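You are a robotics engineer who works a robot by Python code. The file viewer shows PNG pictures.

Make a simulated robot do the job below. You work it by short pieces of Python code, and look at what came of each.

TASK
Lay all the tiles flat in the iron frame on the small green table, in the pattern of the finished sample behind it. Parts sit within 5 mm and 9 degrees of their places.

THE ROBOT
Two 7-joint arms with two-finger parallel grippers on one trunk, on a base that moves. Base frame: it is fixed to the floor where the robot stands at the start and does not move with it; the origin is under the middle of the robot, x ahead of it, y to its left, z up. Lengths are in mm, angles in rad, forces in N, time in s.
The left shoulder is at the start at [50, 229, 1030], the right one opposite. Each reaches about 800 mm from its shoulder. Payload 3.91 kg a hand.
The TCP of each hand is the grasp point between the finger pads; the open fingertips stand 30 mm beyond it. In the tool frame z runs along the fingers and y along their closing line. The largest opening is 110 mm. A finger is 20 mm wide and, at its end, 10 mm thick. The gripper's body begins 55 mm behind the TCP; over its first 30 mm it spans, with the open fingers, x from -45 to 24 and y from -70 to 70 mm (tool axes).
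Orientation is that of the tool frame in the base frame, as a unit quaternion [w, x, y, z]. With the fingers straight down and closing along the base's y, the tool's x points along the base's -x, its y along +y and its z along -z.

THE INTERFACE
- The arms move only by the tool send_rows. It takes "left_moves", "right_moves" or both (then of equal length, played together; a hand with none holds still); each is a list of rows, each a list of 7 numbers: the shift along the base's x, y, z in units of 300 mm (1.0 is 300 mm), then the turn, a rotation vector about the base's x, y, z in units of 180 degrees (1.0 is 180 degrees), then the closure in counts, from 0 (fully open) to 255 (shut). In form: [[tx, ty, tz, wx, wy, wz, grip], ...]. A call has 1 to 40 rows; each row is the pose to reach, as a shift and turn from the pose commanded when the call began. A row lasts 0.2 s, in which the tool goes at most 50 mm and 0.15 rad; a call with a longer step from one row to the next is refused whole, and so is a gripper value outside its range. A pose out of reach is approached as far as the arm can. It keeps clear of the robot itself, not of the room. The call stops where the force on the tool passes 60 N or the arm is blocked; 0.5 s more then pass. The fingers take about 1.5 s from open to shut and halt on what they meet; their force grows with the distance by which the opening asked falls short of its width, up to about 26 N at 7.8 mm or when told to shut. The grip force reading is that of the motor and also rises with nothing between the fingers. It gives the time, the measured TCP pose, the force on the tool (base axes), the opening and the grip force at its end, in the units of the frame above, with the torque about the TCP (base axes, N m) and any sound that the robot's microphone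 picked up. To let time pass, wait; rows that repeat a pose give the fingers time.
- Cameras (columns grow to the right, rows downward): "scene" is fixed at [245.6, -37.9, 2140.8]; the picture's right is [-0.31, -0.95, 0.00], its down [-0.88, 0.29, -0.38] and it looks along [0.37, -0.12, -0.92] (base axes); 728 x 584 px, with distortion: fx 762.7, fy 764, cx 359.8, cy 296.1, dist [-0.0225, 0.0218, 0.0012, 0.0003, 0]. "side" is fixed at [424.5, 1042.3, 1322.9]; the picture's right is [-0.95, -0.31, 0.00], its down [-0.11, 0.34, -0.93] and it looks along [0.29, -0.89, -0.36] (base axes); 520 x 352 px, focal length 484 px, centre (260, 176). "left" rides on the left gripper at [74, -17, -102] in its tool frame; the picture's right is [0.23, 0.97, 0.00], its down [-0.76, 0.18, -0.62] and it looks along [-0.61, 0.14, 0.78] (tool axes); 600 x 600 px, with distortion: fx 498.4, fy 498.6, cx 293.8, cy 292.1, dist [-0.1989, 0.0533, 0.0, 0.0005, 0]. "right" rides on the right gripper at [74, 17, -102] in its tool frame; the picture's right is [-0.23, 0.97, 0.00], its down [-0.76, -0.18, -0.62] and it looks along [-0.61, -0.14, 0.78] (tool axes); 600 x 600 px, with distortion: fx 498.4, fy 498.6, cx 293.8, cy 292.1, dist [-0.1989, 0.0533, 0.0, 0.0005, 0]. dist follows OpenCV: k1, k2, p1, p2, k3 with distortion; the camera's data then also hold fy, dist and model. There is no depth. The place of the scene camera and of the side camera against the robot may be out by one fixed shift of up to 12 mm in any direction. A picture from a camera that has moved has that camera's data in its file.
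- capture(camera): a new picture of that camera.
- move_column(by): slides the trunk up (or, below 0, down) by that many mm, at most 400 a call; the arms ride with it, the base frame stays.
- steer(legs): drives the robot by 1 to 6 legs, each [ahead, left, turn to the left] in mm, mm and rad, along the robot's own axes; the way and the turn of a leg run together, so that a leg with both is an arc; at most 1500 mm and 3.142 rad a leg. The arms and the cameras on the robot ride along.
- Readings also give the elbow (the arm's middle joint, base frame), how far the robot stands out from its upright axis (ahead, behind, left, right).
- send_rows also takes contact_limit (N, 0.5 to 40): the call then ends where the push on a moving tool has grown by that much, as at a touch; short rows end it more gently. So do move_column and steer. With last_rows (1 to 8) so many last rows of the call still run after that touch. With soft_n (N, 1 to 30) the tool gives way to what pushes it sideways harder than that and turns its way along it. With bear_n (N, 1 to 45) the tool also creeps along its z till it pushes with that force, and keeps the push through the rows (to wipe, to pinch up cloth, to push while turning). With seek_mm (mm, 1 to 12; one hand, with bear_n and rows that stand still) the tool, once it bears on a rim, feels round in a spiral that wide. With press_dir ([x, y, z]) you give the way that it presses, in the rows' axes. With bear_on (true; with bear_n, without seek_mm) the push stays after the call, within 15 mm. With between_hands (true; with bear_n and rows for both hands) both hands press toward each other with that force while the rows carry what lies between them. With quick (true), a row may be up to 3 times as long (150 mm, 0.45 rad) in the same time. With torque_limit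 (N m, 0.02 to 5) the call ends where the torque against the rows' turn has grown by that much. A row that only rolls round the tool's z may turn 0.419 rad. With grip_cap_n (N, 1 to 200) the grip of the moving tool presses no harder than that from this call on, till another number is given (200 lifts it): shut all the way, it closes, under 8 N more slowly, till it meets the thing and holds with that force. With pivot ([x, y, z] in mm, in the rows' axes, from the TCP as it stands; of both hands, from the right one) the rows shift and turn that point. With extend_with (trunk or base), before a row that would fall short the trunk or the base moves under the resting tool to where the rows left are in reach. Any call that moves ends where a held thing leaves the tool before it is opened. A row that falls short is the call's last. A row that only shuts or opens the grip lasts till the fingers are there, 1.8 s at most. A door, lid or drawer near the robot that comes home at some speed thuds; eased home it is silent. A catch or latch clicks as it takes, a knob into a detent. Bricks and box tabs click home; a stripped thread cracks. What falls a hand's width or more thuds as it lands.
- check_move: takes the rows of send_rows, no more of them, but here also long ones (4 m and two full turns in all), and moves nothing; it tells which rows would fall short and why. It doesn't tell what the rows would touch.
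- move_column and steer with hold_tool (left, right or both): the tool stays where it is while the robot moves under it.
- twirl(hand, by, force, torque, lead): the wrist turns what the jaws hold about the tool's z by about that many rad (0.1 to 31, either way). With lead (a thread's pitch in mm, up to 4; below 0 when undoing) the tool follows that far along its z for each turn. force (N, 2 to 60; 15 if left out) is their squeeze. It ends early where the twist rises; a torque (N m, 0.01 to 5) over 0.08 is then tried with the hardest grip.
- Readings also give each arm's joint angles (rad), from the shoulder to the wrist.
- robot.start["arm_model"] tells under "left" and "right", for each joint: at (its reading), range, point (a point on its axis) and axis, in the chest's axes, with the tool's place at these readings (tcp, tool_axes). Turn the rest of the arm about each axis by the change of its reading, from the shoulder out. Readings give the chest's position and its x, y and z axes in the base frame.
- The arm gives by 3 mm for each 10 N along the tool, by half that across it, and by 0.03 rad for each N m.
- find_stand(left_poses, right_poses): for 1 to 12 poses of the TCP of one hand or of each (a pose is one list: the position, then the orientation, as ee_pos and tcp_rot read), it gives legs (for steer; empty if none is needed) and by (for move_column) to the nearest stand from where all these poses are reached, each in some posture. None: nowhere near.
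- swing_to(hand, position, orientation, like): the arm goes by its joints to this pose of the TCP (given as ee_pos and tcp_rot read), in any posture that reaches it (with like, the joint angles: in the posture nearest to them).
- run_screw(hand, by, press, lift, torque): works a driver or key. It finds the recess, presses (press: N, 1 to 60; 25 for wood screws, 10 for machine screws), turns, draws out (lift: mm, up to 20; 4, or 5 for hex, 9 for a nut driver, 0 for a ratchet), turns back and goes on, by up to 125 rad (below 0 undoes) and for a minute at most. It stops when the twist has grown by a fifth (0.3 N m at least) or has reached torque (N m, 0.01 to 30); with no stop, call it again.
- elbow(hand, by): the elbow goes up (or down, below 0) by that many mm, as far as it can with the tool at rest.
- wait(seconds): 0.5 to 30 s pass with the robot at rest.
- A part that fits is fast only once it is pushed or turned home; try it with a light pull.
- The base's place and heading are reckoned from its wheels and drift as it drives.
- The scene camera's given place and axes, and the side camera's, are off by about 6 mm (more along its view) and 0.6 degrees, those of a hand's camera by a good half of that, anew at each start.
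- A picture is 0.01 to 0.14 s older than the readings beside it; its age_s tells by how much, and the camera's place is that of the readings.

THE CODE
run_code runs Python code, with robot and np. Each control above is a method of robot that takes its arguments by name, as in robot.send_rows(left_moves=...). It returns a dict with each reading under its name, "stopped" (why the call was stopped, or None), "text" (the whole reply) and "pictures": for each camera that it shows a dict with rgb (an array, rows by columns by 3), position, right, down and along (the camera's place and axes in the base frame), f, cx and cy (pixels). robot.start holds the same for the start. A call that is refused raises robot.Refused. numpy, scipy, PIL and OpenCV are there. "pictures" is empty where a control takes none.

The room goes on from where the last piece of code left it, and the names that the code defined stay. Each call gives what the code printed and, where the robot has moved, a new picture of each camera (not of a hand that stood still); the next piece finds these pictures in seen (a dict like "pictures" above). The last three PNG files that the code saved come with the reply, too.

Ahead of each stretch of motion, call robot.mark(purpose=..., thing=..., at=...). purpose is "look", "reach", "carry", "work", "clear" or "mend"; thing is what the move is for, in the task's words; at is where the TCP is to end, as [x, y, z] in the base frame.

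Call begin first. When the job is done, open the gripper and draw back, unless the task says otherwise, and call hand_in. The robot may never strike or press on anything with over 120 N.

Request:
begin()

```text
The code runs in /workdir/runs/start0.
clock: 0.0
left_ee_pos: [475.4, 77.3, 1000.8]
left_tcp_rot: [0.0, 0.0, 1.0, 0.0]
left_ft_force: [1.0, -1.2, 0.2]
left_wrist_torque: [-0.01, -0.02, -0.01]
left_gripper_width: 110.1
left_finger_force: 0.0
left_joint angles: [1.653, 0.347, -1.164, 1.475, 1.613, -2.011, 1.154]
left_elbow: [348.6, 316.3, 1061.5]
right_ee_pos: [393.8, -275.7, 1105.9]
right_tcp_rot: [0.0, 0.0, 1.0, 0.001]
right_ft_force: [-0.1, -0.1, -0.2]
right_wrist_torque: [0.0, 0.0, 0.01]
right_gripper_width: 110.3
right_finger_force: 0.0
right_joint angles: [-0.3, 2.414, 0.679, 1.681, -0.752, 1.66, -2.569]
right_elbow: [137.8, -424.1, 1254.1]
trunk travel left (down, up): [-250.0, 253.0]
robot x, y, heading: [4.1, 2.1, -0.003]
stands out: [519.0, 295.0, 388.0, 501.0]
chest position: [-0.8, -0.7, 1029.6]
chest axes: [[1.0, 0.0, 0.0], [0.0, 1.0, 0.0], [0.0, 0.0, 1.0]]
at 0 s; pictures: scene, right, left, side
```

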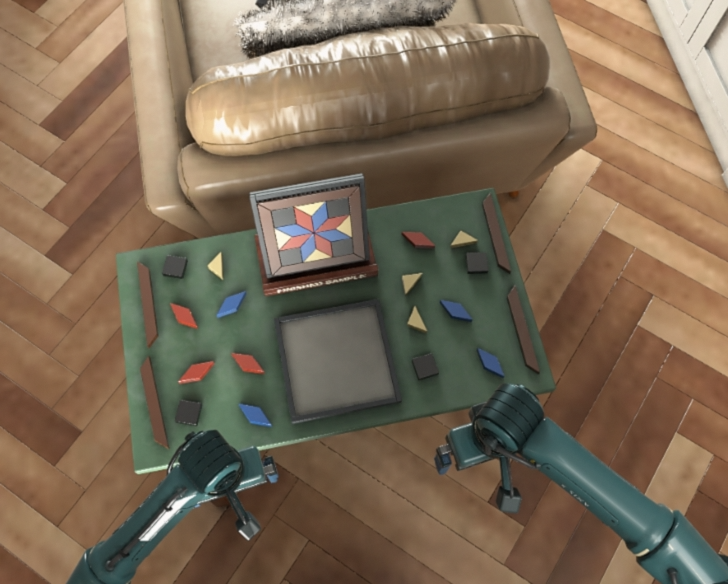

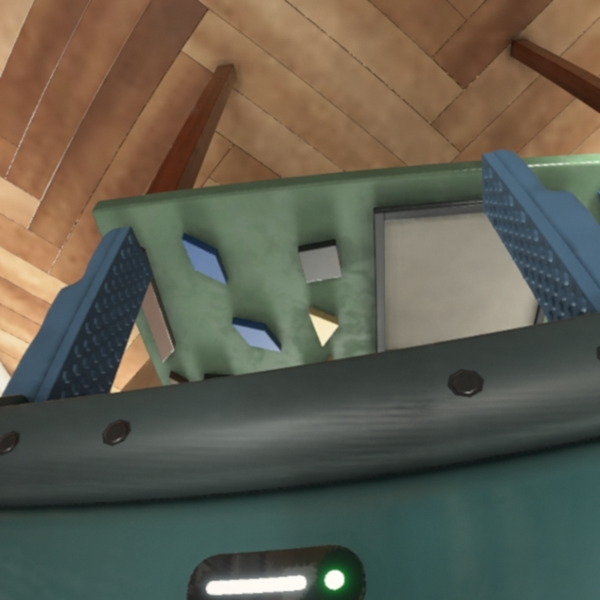

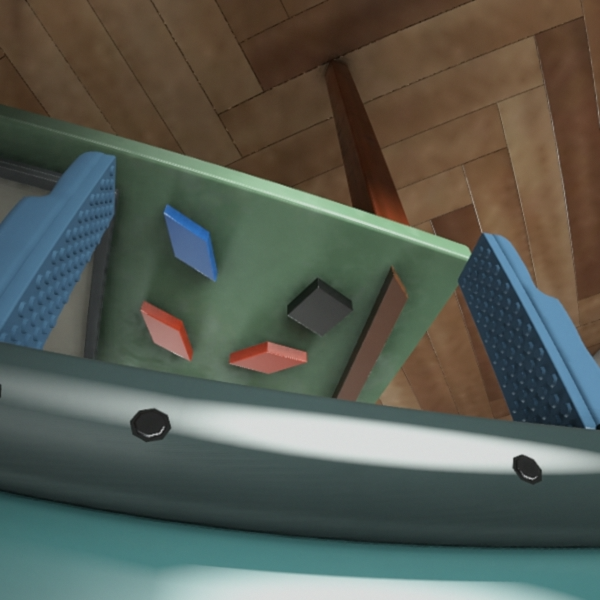

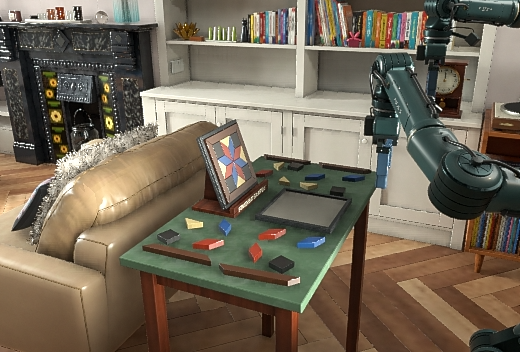

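```python
import cv2, json
from PIL import Image
S=robot.start
print(S.keys())
for k,p in S['pictures'].items():
    print(k,{a:(b if a!='rgb' else b.shape) for a,b in p.items()})
print(S['arm_model'])
sc=S['pictures']['scene']['rgb']
def up(im,box,k,name):
    x0,y0,x1,y1=box
    o=cv2.resize(im[y0:y1,x0:x1],None,fx=k,fy=k,interpolation=cv2.INTER_CUBIC)
    Image.fromarray(o).save(name)
up(sc,(100,160,570,490),3,'a.png')
up(sc,(240,165,390,305),8,'b.png')
up(S['pictures']['side']['rgb'],(110,100,400,330),5,'c.png')
```

```text
dict_keys(['stopped', 'text', 'clock', 'left_ee_pos', 'left_tcp_rot', 'left_ft_force', 'left_wrist_torque', 'left_gripper_width', 'left_finger_force', 'left_joint angles', 'left_elbow', 'right_ee_pos', 'right_tcp_rot', 'right_ft_force', 'right_wrist_torque', 'right_gripper_width', 'right_finger_force', 'right_joint angles', 'right_elbow', 'trunk travel left (down, up)', 'robot x, y, heading', 'stands out', 'chest position', 'chest axes', 'pictures', 'arm_model'])
scene {'position': array([ 245.6,  -37.9, 2140.8]), 'right': array([-0.3108, -0.9505,  0.    ]), 'down': array([-0.8775,  0.2869, -0.3842]), 'along': array([ 0.3652, -0.1194, -0.9232]), 'f': 762.7, 'cx': 359.8, 'cy': 296.1, 'fy': 764.0, 'dist': array([-0.0225,  0.0218,  0.0012,  0.0003,  0.    ]), 'model': 'radial', 'age_s': 0.024, 'rgb': (584, 728, 3)}
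right {'position': array([ 319.3, -259.8, 1206.9]), 'right': array([0.2277, 0.9738, 0.001 ]), 'down': array([ 0.7621, -0.1789,  0.6223]), 'along': array([ 0.606 , -0.1409, -0.7828]), 'f': 498.4, 'cx': 293.8, 'cy': 292.1, 'fy': 498.6, 'dist': array([-0.1989,  0.0533,  0.    ,  0.0005,  0.    ]), 'model': 'radial', 'age_s': 0.049, 'rgb': (600, 600, 3)}
left {'position': array([ 400.8,   60.2, 1103.3]), 'right': array([-0.2262,  0.974 , -0.001 ]), 'down': array([0.7615, 0.1775, 0.6235]), 'along': array([ 0.6075,  0.1403, -0.7818]), 'f': 498.4, 'cx': 293.8, 'cy': 292.1, 'fy': 498.6, 'dist': array([-0.1989,  0.0533,  0.    ,  0.0005,  0.    ]), 'model': 'radial', 'age_s': 0.029, 'rgb': (600, 600, 3)}
side {'position': array([ 424.5, 1042.3, 1322.9]), 'right': array([-0.95  , -0.3121,  0.    ]), 'down': array([-0.1124,  0.3422, -0.9329]), 'along': array([ 0.2912, -0.8863, -0.3602]), 'f': 483.6, 'cx': 260.0, 'cy': 176.0, 'age_s': 0.017, 'rgb': (352, 520, 3)}
{'left': {'at': [1.65352, 0.34662, -1.16448, 1.47463, 1.61199, -2.0101, 1.15349], 'range': [[-1.15192, 2.96706], [-0.40143, 2.56563], [-2.56563, 2.56563], [0.03491, 2.51327], [-2.86234, 2.86234], [-2.00713, 2.00713], [-3.00197, 3.00197]], 'point': [[50.0, 164.6, 0.0], [50.0, 229.0, 0.0], [137.2, 260.6, 7.2], [346.1, 317.0, 32.5], [399.5, 246.0, 74.0], [474.4, 77.3, 160.8], [474.4, 77.3, 105.8]], 'axis': [[0.0, -1.0, 0.0], [-0.0827, 0.0, 0.9966], [-0.9373, -0.3397, -0.0777], [0.2097, -0.3717, -0.9044], [-0.367, 0.8274, -0.4252], [-0.9141, -0.4055, 0.0001], [0.0002, -0.0001, 1.0]], 'slides': [False, False, False, False, False, False, False], 'tcp': [474.3, 77.3, -29.2], 'tool_axes': [[-1.0, -0.0001, 0.0002], [-0.0001, 1.0, 0.0001], [-0.0002, 0.0001, -1.0]]}, 'right': {'at': [-0.30107, 2.41309, 0.67963, 1.68162, -0.75224, 1.65998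, -2.56912], 'range': [[-1.15192, 2.96706], [-0.40143, 2.56563], [-2.56563, 2.56563], [0.03491, 2.51327], [-2.86234, 2.86234], [-2.00713, 2.00713], [-3.00197, 3.00197]], 'point': [[50.0, -164.6, 0.0], [50.0, -229.0, 0.0], [70.6, -290.9, 66.3], [135.9, -426.0, 224.3], [222.6, -386.4, 247.4], [393.4, -276.3, 265.6], [393.4, -276.3, 210.6]], 'axis': [[0.0, -1.0, 0.0], [-0.955, 0.0, 0.2965], [0.2213, -0.6657, 0.7126], [-0.4467, 0.5804, 0.6809], [0.8371, 0.5397, 0.0891], [-0.5419, 0.8405, 0.0004], [-0.0001, 0.0004, -1.0]], 'slides': [False, False, False, False, False, False, False], 'tcp': [393.4, -276.2, 75.6], 'tool_axes': [[-1.0, -0.0001, 0.0001], [-0.0001, 1.0, 0.0004], [-0.0001, 0.0004, -1.0]]}}
at 0 s; pictures: a.png, b.png, c.png
```

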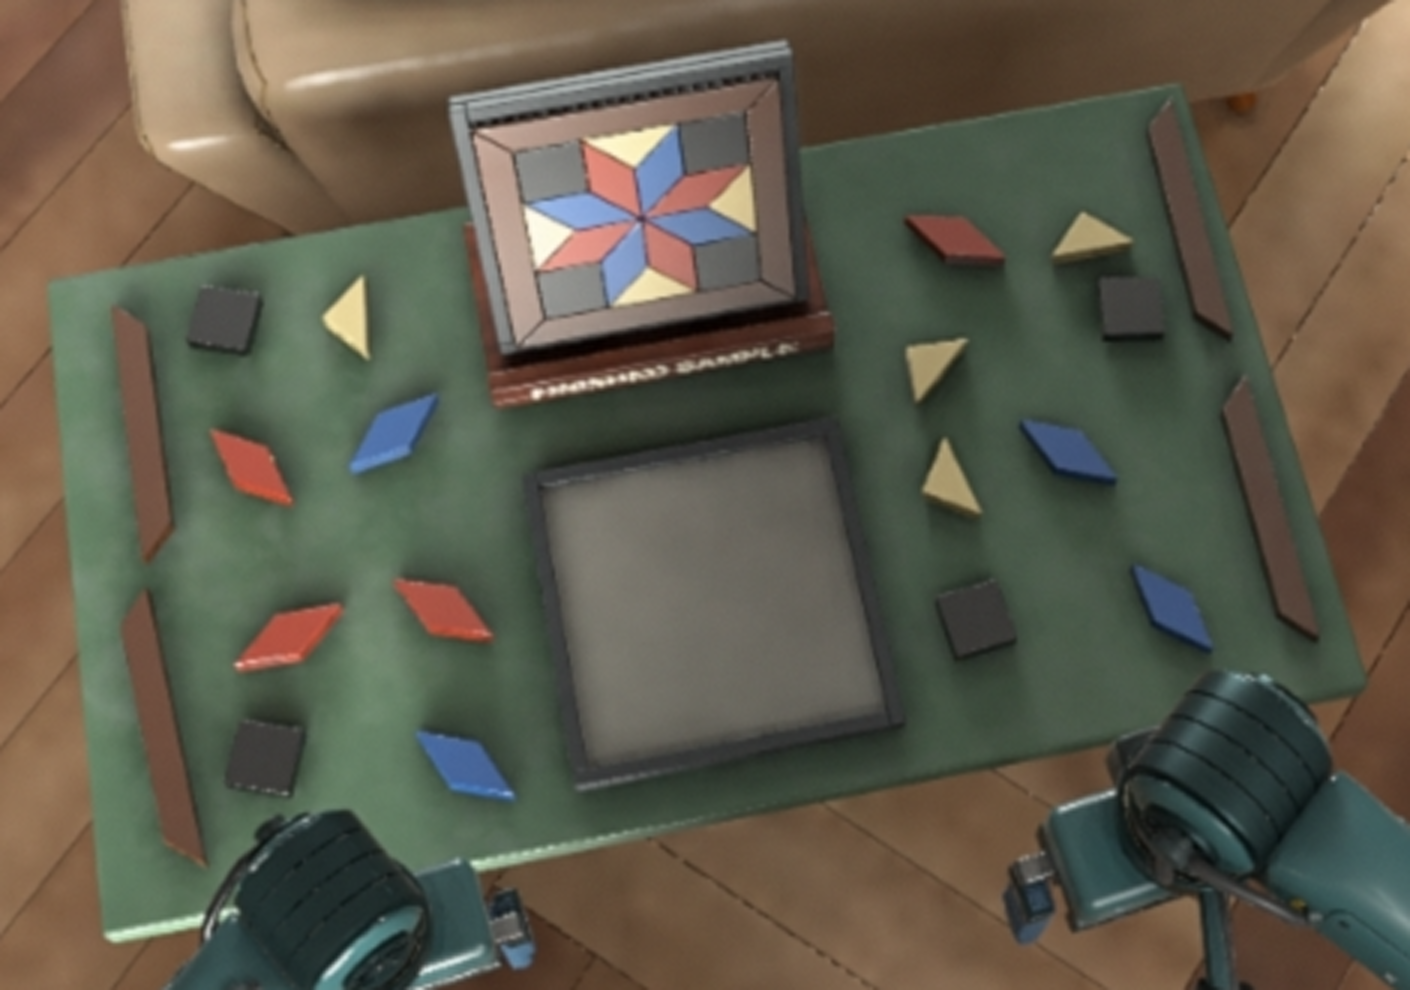

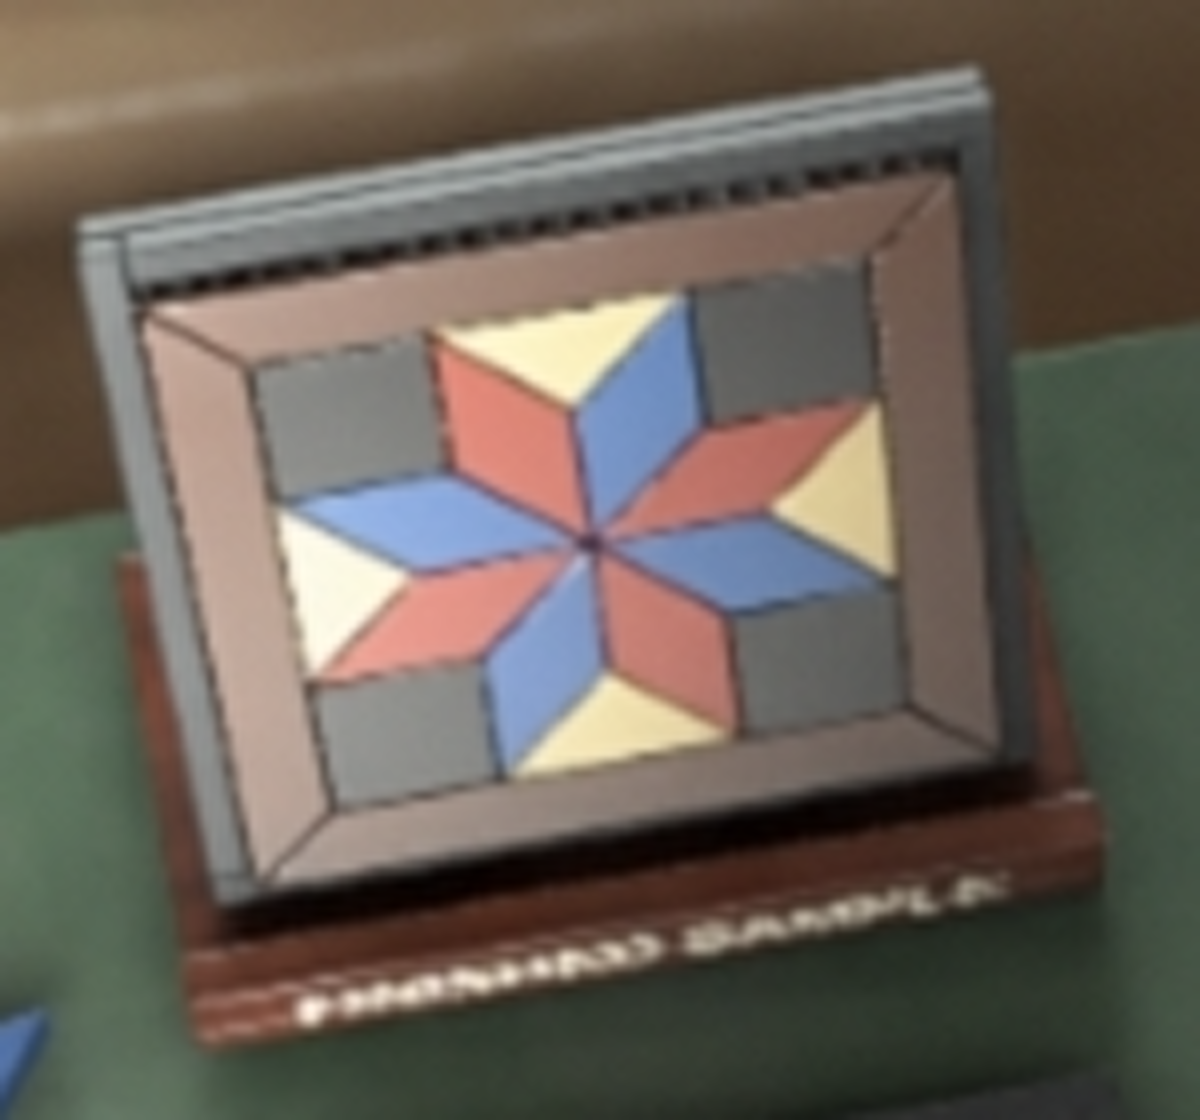

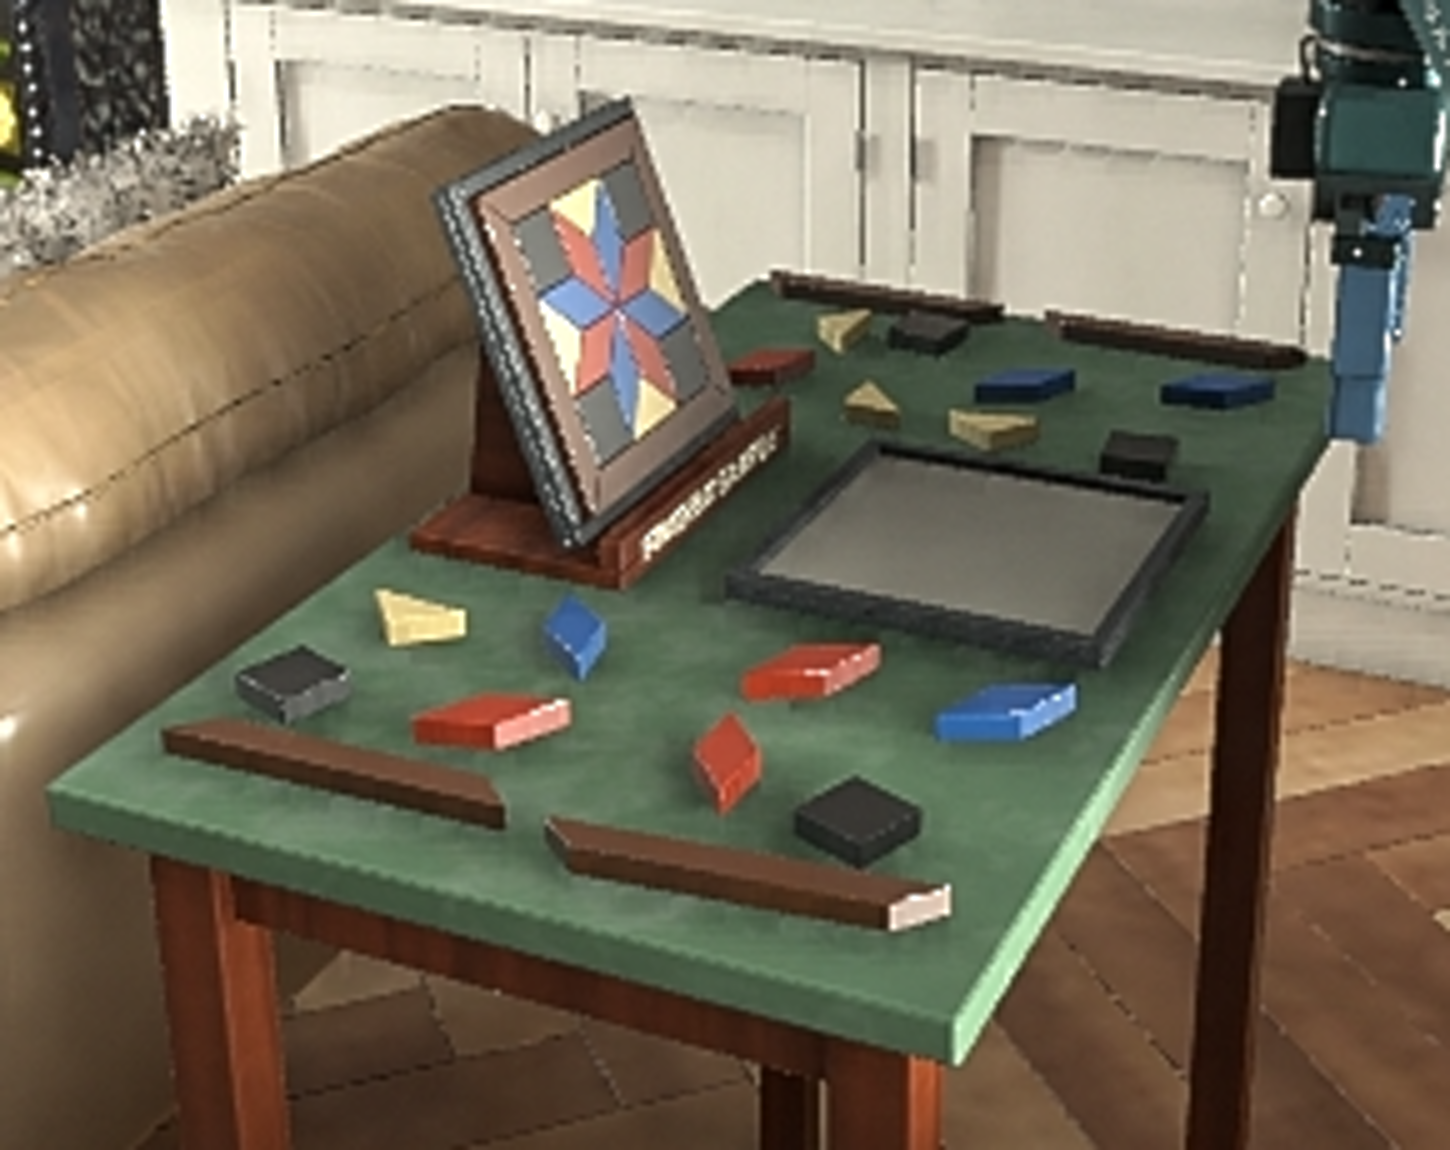

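```python
from scipy.spatial.transform import Rotation as Rot
from scipy.optimize import least_squares
def Kd(p):
    K=np.array([[p['f'],0,p['cx']],[0,p.get('fy',p['f']),p['cy']],[0,0,1.]])
    return K,np.array(p.get('dist',np.zeros(5)),float)
def Rc(p):
    R=np.array([p['right'],p['down'],p['along']],float)
    u,s,vt=np.linalg.svd(R); return u@vt
def proj(p,X):
    X=np.atleast_2d(np.array(X,float)); K,d=Kd(p)
    c=(X-p['position'])@Rc(p).T
    x=c[:,0]/c[:,2];y=c[:,1]/c[:,2];r2=x*x+y*y
    k=1+d[0]*r2+d[1]*r2*r2+d[4]*r2**3
    xd=x*k+2*d[2]*x*y+d[3]*(r2+2*x*x); yd=y*k+d[2]*(r2+2*y*y)+2*d[3]*x*y
    return np.c_[K[0,0]*xd+K[0,2],K[1,1]*yd+K[1,2]]
def ray(p,uv):
    K,d=Kd(p); uv=np.atleast_2d(np.array(uv,float))
    n=cv2.undistortPointsIter(uv[:,None,:],K,d,None,None,(cv2.TERM_CRITERIA_COUNT|cv2.TERM_CRITERIA_EPS,50,1e-9))[:,0]
    v=np.c_[n,np.ones(len(n))]@Rc(p); return v/np.linalg.norm(v,axis=1)[:,None]
def onz(p,uv,z):
    v=ray(p,uv); t=(z-p['position'][2])/v[:,2]; return p['position']+v*t[:,None]
def tri(obs):
    A=np.zeros((3,3));b=np.zeros(3)
    for p,uv in obs:
        v=ray(p,uv)[0];M=np.eye(3)-np.outer(v,v);A+=M;b+=M@p['position']
    X=np.linalg.solve(A,b)
    return X,[np.round(proj(p,X)[0]-uv,1) for p,uv in obs]
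P0=S['pictures']
np.set_printoptions(precision=2,suppress=True,linewidth=150)
f3=lambda x,y:(100+(x+.5)/3-.5,160+(y+.5)/3-.5)
f5=lambda x,y:(110+(x+.5)/5-.5,100+(y+.5)/5-.5)
print('corner FL',tri([(P0['scene'],f3(104,933)),(P0['side'],f5(955,1020)),(P0['left'],(470,251))]))
print('corner BL',tri([(P0['scene'],f3(49,282)),(P0['side'],f5(48,790))]))
print('corner FR',tri([(P0['scene'],f3(1366,680)),(P0['right'],(95,211))]))
print('corner BR',tri([(P0['scene'],f3(1182,85)),(P0['side'],f5(755,281))]))
up(P0['left']['rgb'],(0,130,480,420),3,'a.png')
up(P0['right']['rgb'],(80,140,600,400),3,'b.png')
```

```text
corner FL (array([596.82, 269.01, 750.67]), [array([ 3.7, -0.4]), array([-0.7,  0.7]), array([6. , 2.8])])
corner BL (array([1036.49,  222.59,  748.45]), [array([0.6, 0.9]), array([-0.8, -0.4])])
corner FR (array([ 496.6 , -495.35,  797.91]), [array([0.9, 0.4]), array([1.7, 0.7])])
corner BR (array([ 945.8 , -561.57,  749.9 ]), [array([-0.7, -1.5]), array([0.9, 0.4])])
at 0 s; pictures: a.png, b.png
```

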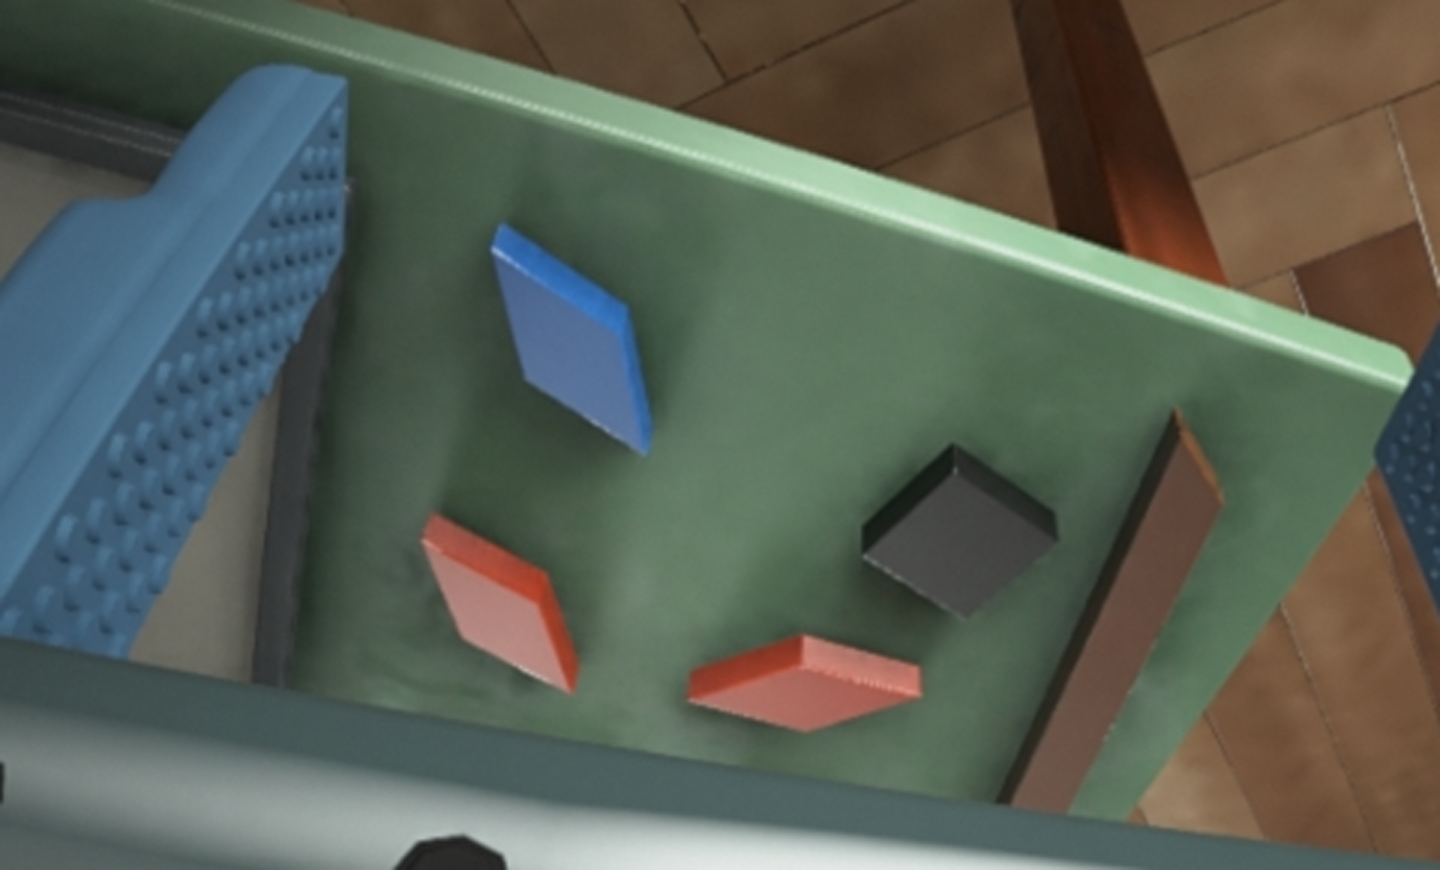

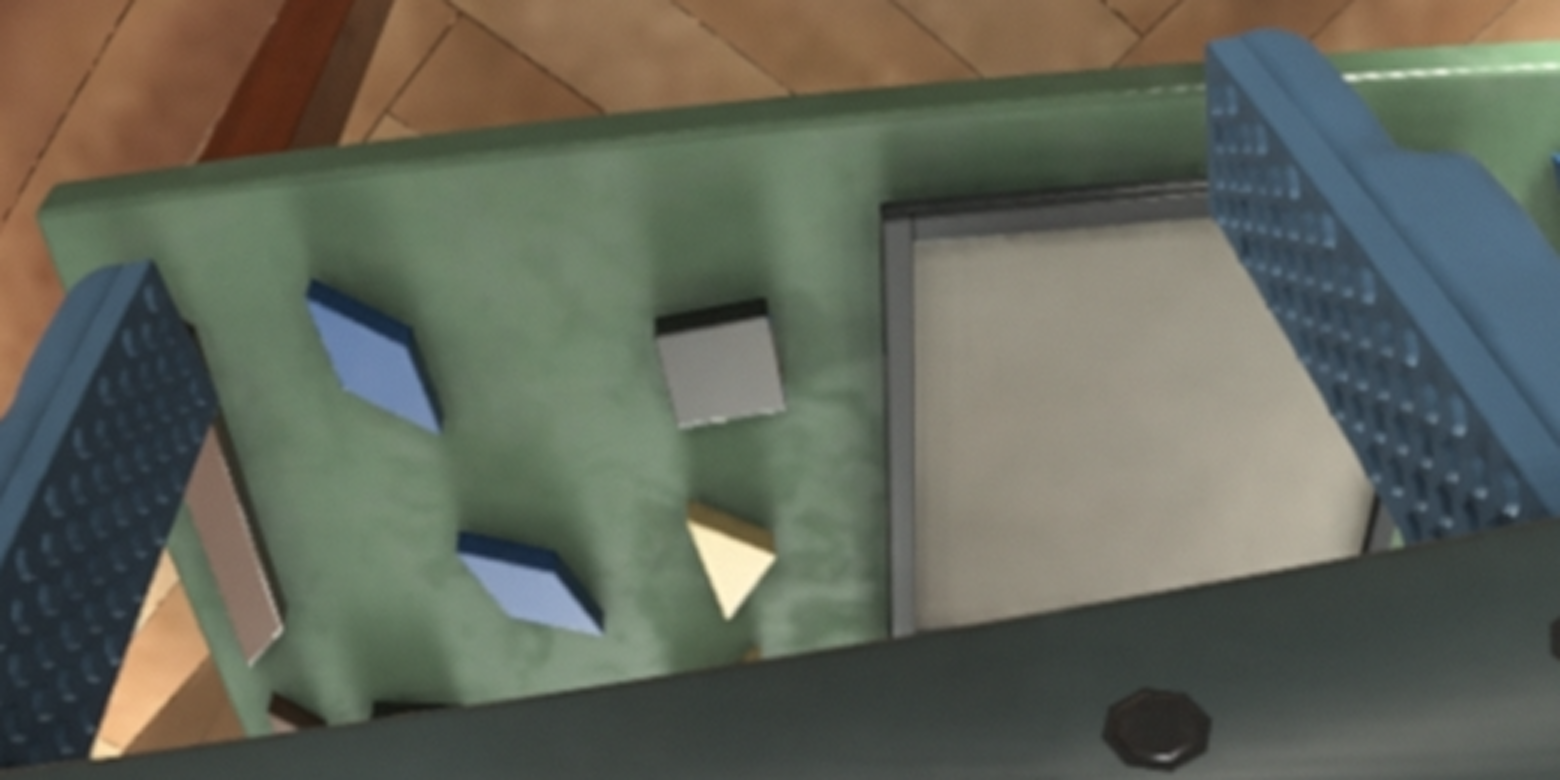

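```python
def rect(p,z,xr,yr,s=2,img=None):
    # picture up = +x, left = +y
    xs=xr[1]-(np.arange(int((xr[1]-xr[0])*s))+.5)/s; ys=yr[1]-(np.arange(int((yr[1]-yr[0])*s))+.5)/s
    X,Y=np.meshgrid(xs,ys,indexing='ij')
    uv=proj(p,np.c_[X.ravel(),Y.ravel(),np.full(X.size,z)]).astype(np.float32)
    return cv2.remap(p['rgb'] if img is None else img,uv[:,0].reshape(X.shape),uv[:,1].reshape(X.shape),cv2.INTER_CUBIC)
def grid(im,xr,yr,s,step=50):
    im=im.copy()
    for x in range(int(np.ceil(xr[0]/step)*step),int(xr[1]),step):
        r=int((xr[1]-x)*s); cv2.line(im,(0,r),(12,r),(255,255,255),1); cv2.putText(im,str(x),(14,r+4),0,.4,(255,255,255),1)
        for y in range(int(np.ceil(yr[0]/step)*step),int(yr[1]),step):
            c=int((yr[1]-y)*s); cv2.drawMarker(im,(c,r),(255,255,255),cv2.MARKER_CROSS,5,1)
    for y in range(int(np.ceil(yr[0]/step)*step),int(yr[1]),step):
        c=int((yr[1]-y)*s); cv2.putText(im,str(y),(c-12,12),0,.4,(255,255,255),1)
    return im
# average several scene pictures to lessen the grain
def avg(cam,n=6):
    ps=[robot.capture(camera=cam)['pictures'][cam] for i in range(n)]
    p=dict(ps[-1]); p['rgb']=np.clip(np.mean([q['rgb'].astype(float) for q in ps],0)+.5,0,255).astype(np.uint8); return p
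A0={c:avg(c) for c in ['scene','side','left','right']}
xr=(470,1060);yr=(-600,300)
Image.fromarray(grid(rect(A0['scene'],762,xr,yr,2),xr,yr,2)).save('a.png')
Image.fromarray(grid(rect(A0['left'],762,xr,yr,2),xr,yr,2)).save('b.png')
Image.fromarray(grid(rect(A0['right'],762,xr,yr,2),xr,yr,2)).save('c.png')
```

```text
at 0 s; pictures: a.png, b.png, c.png
```

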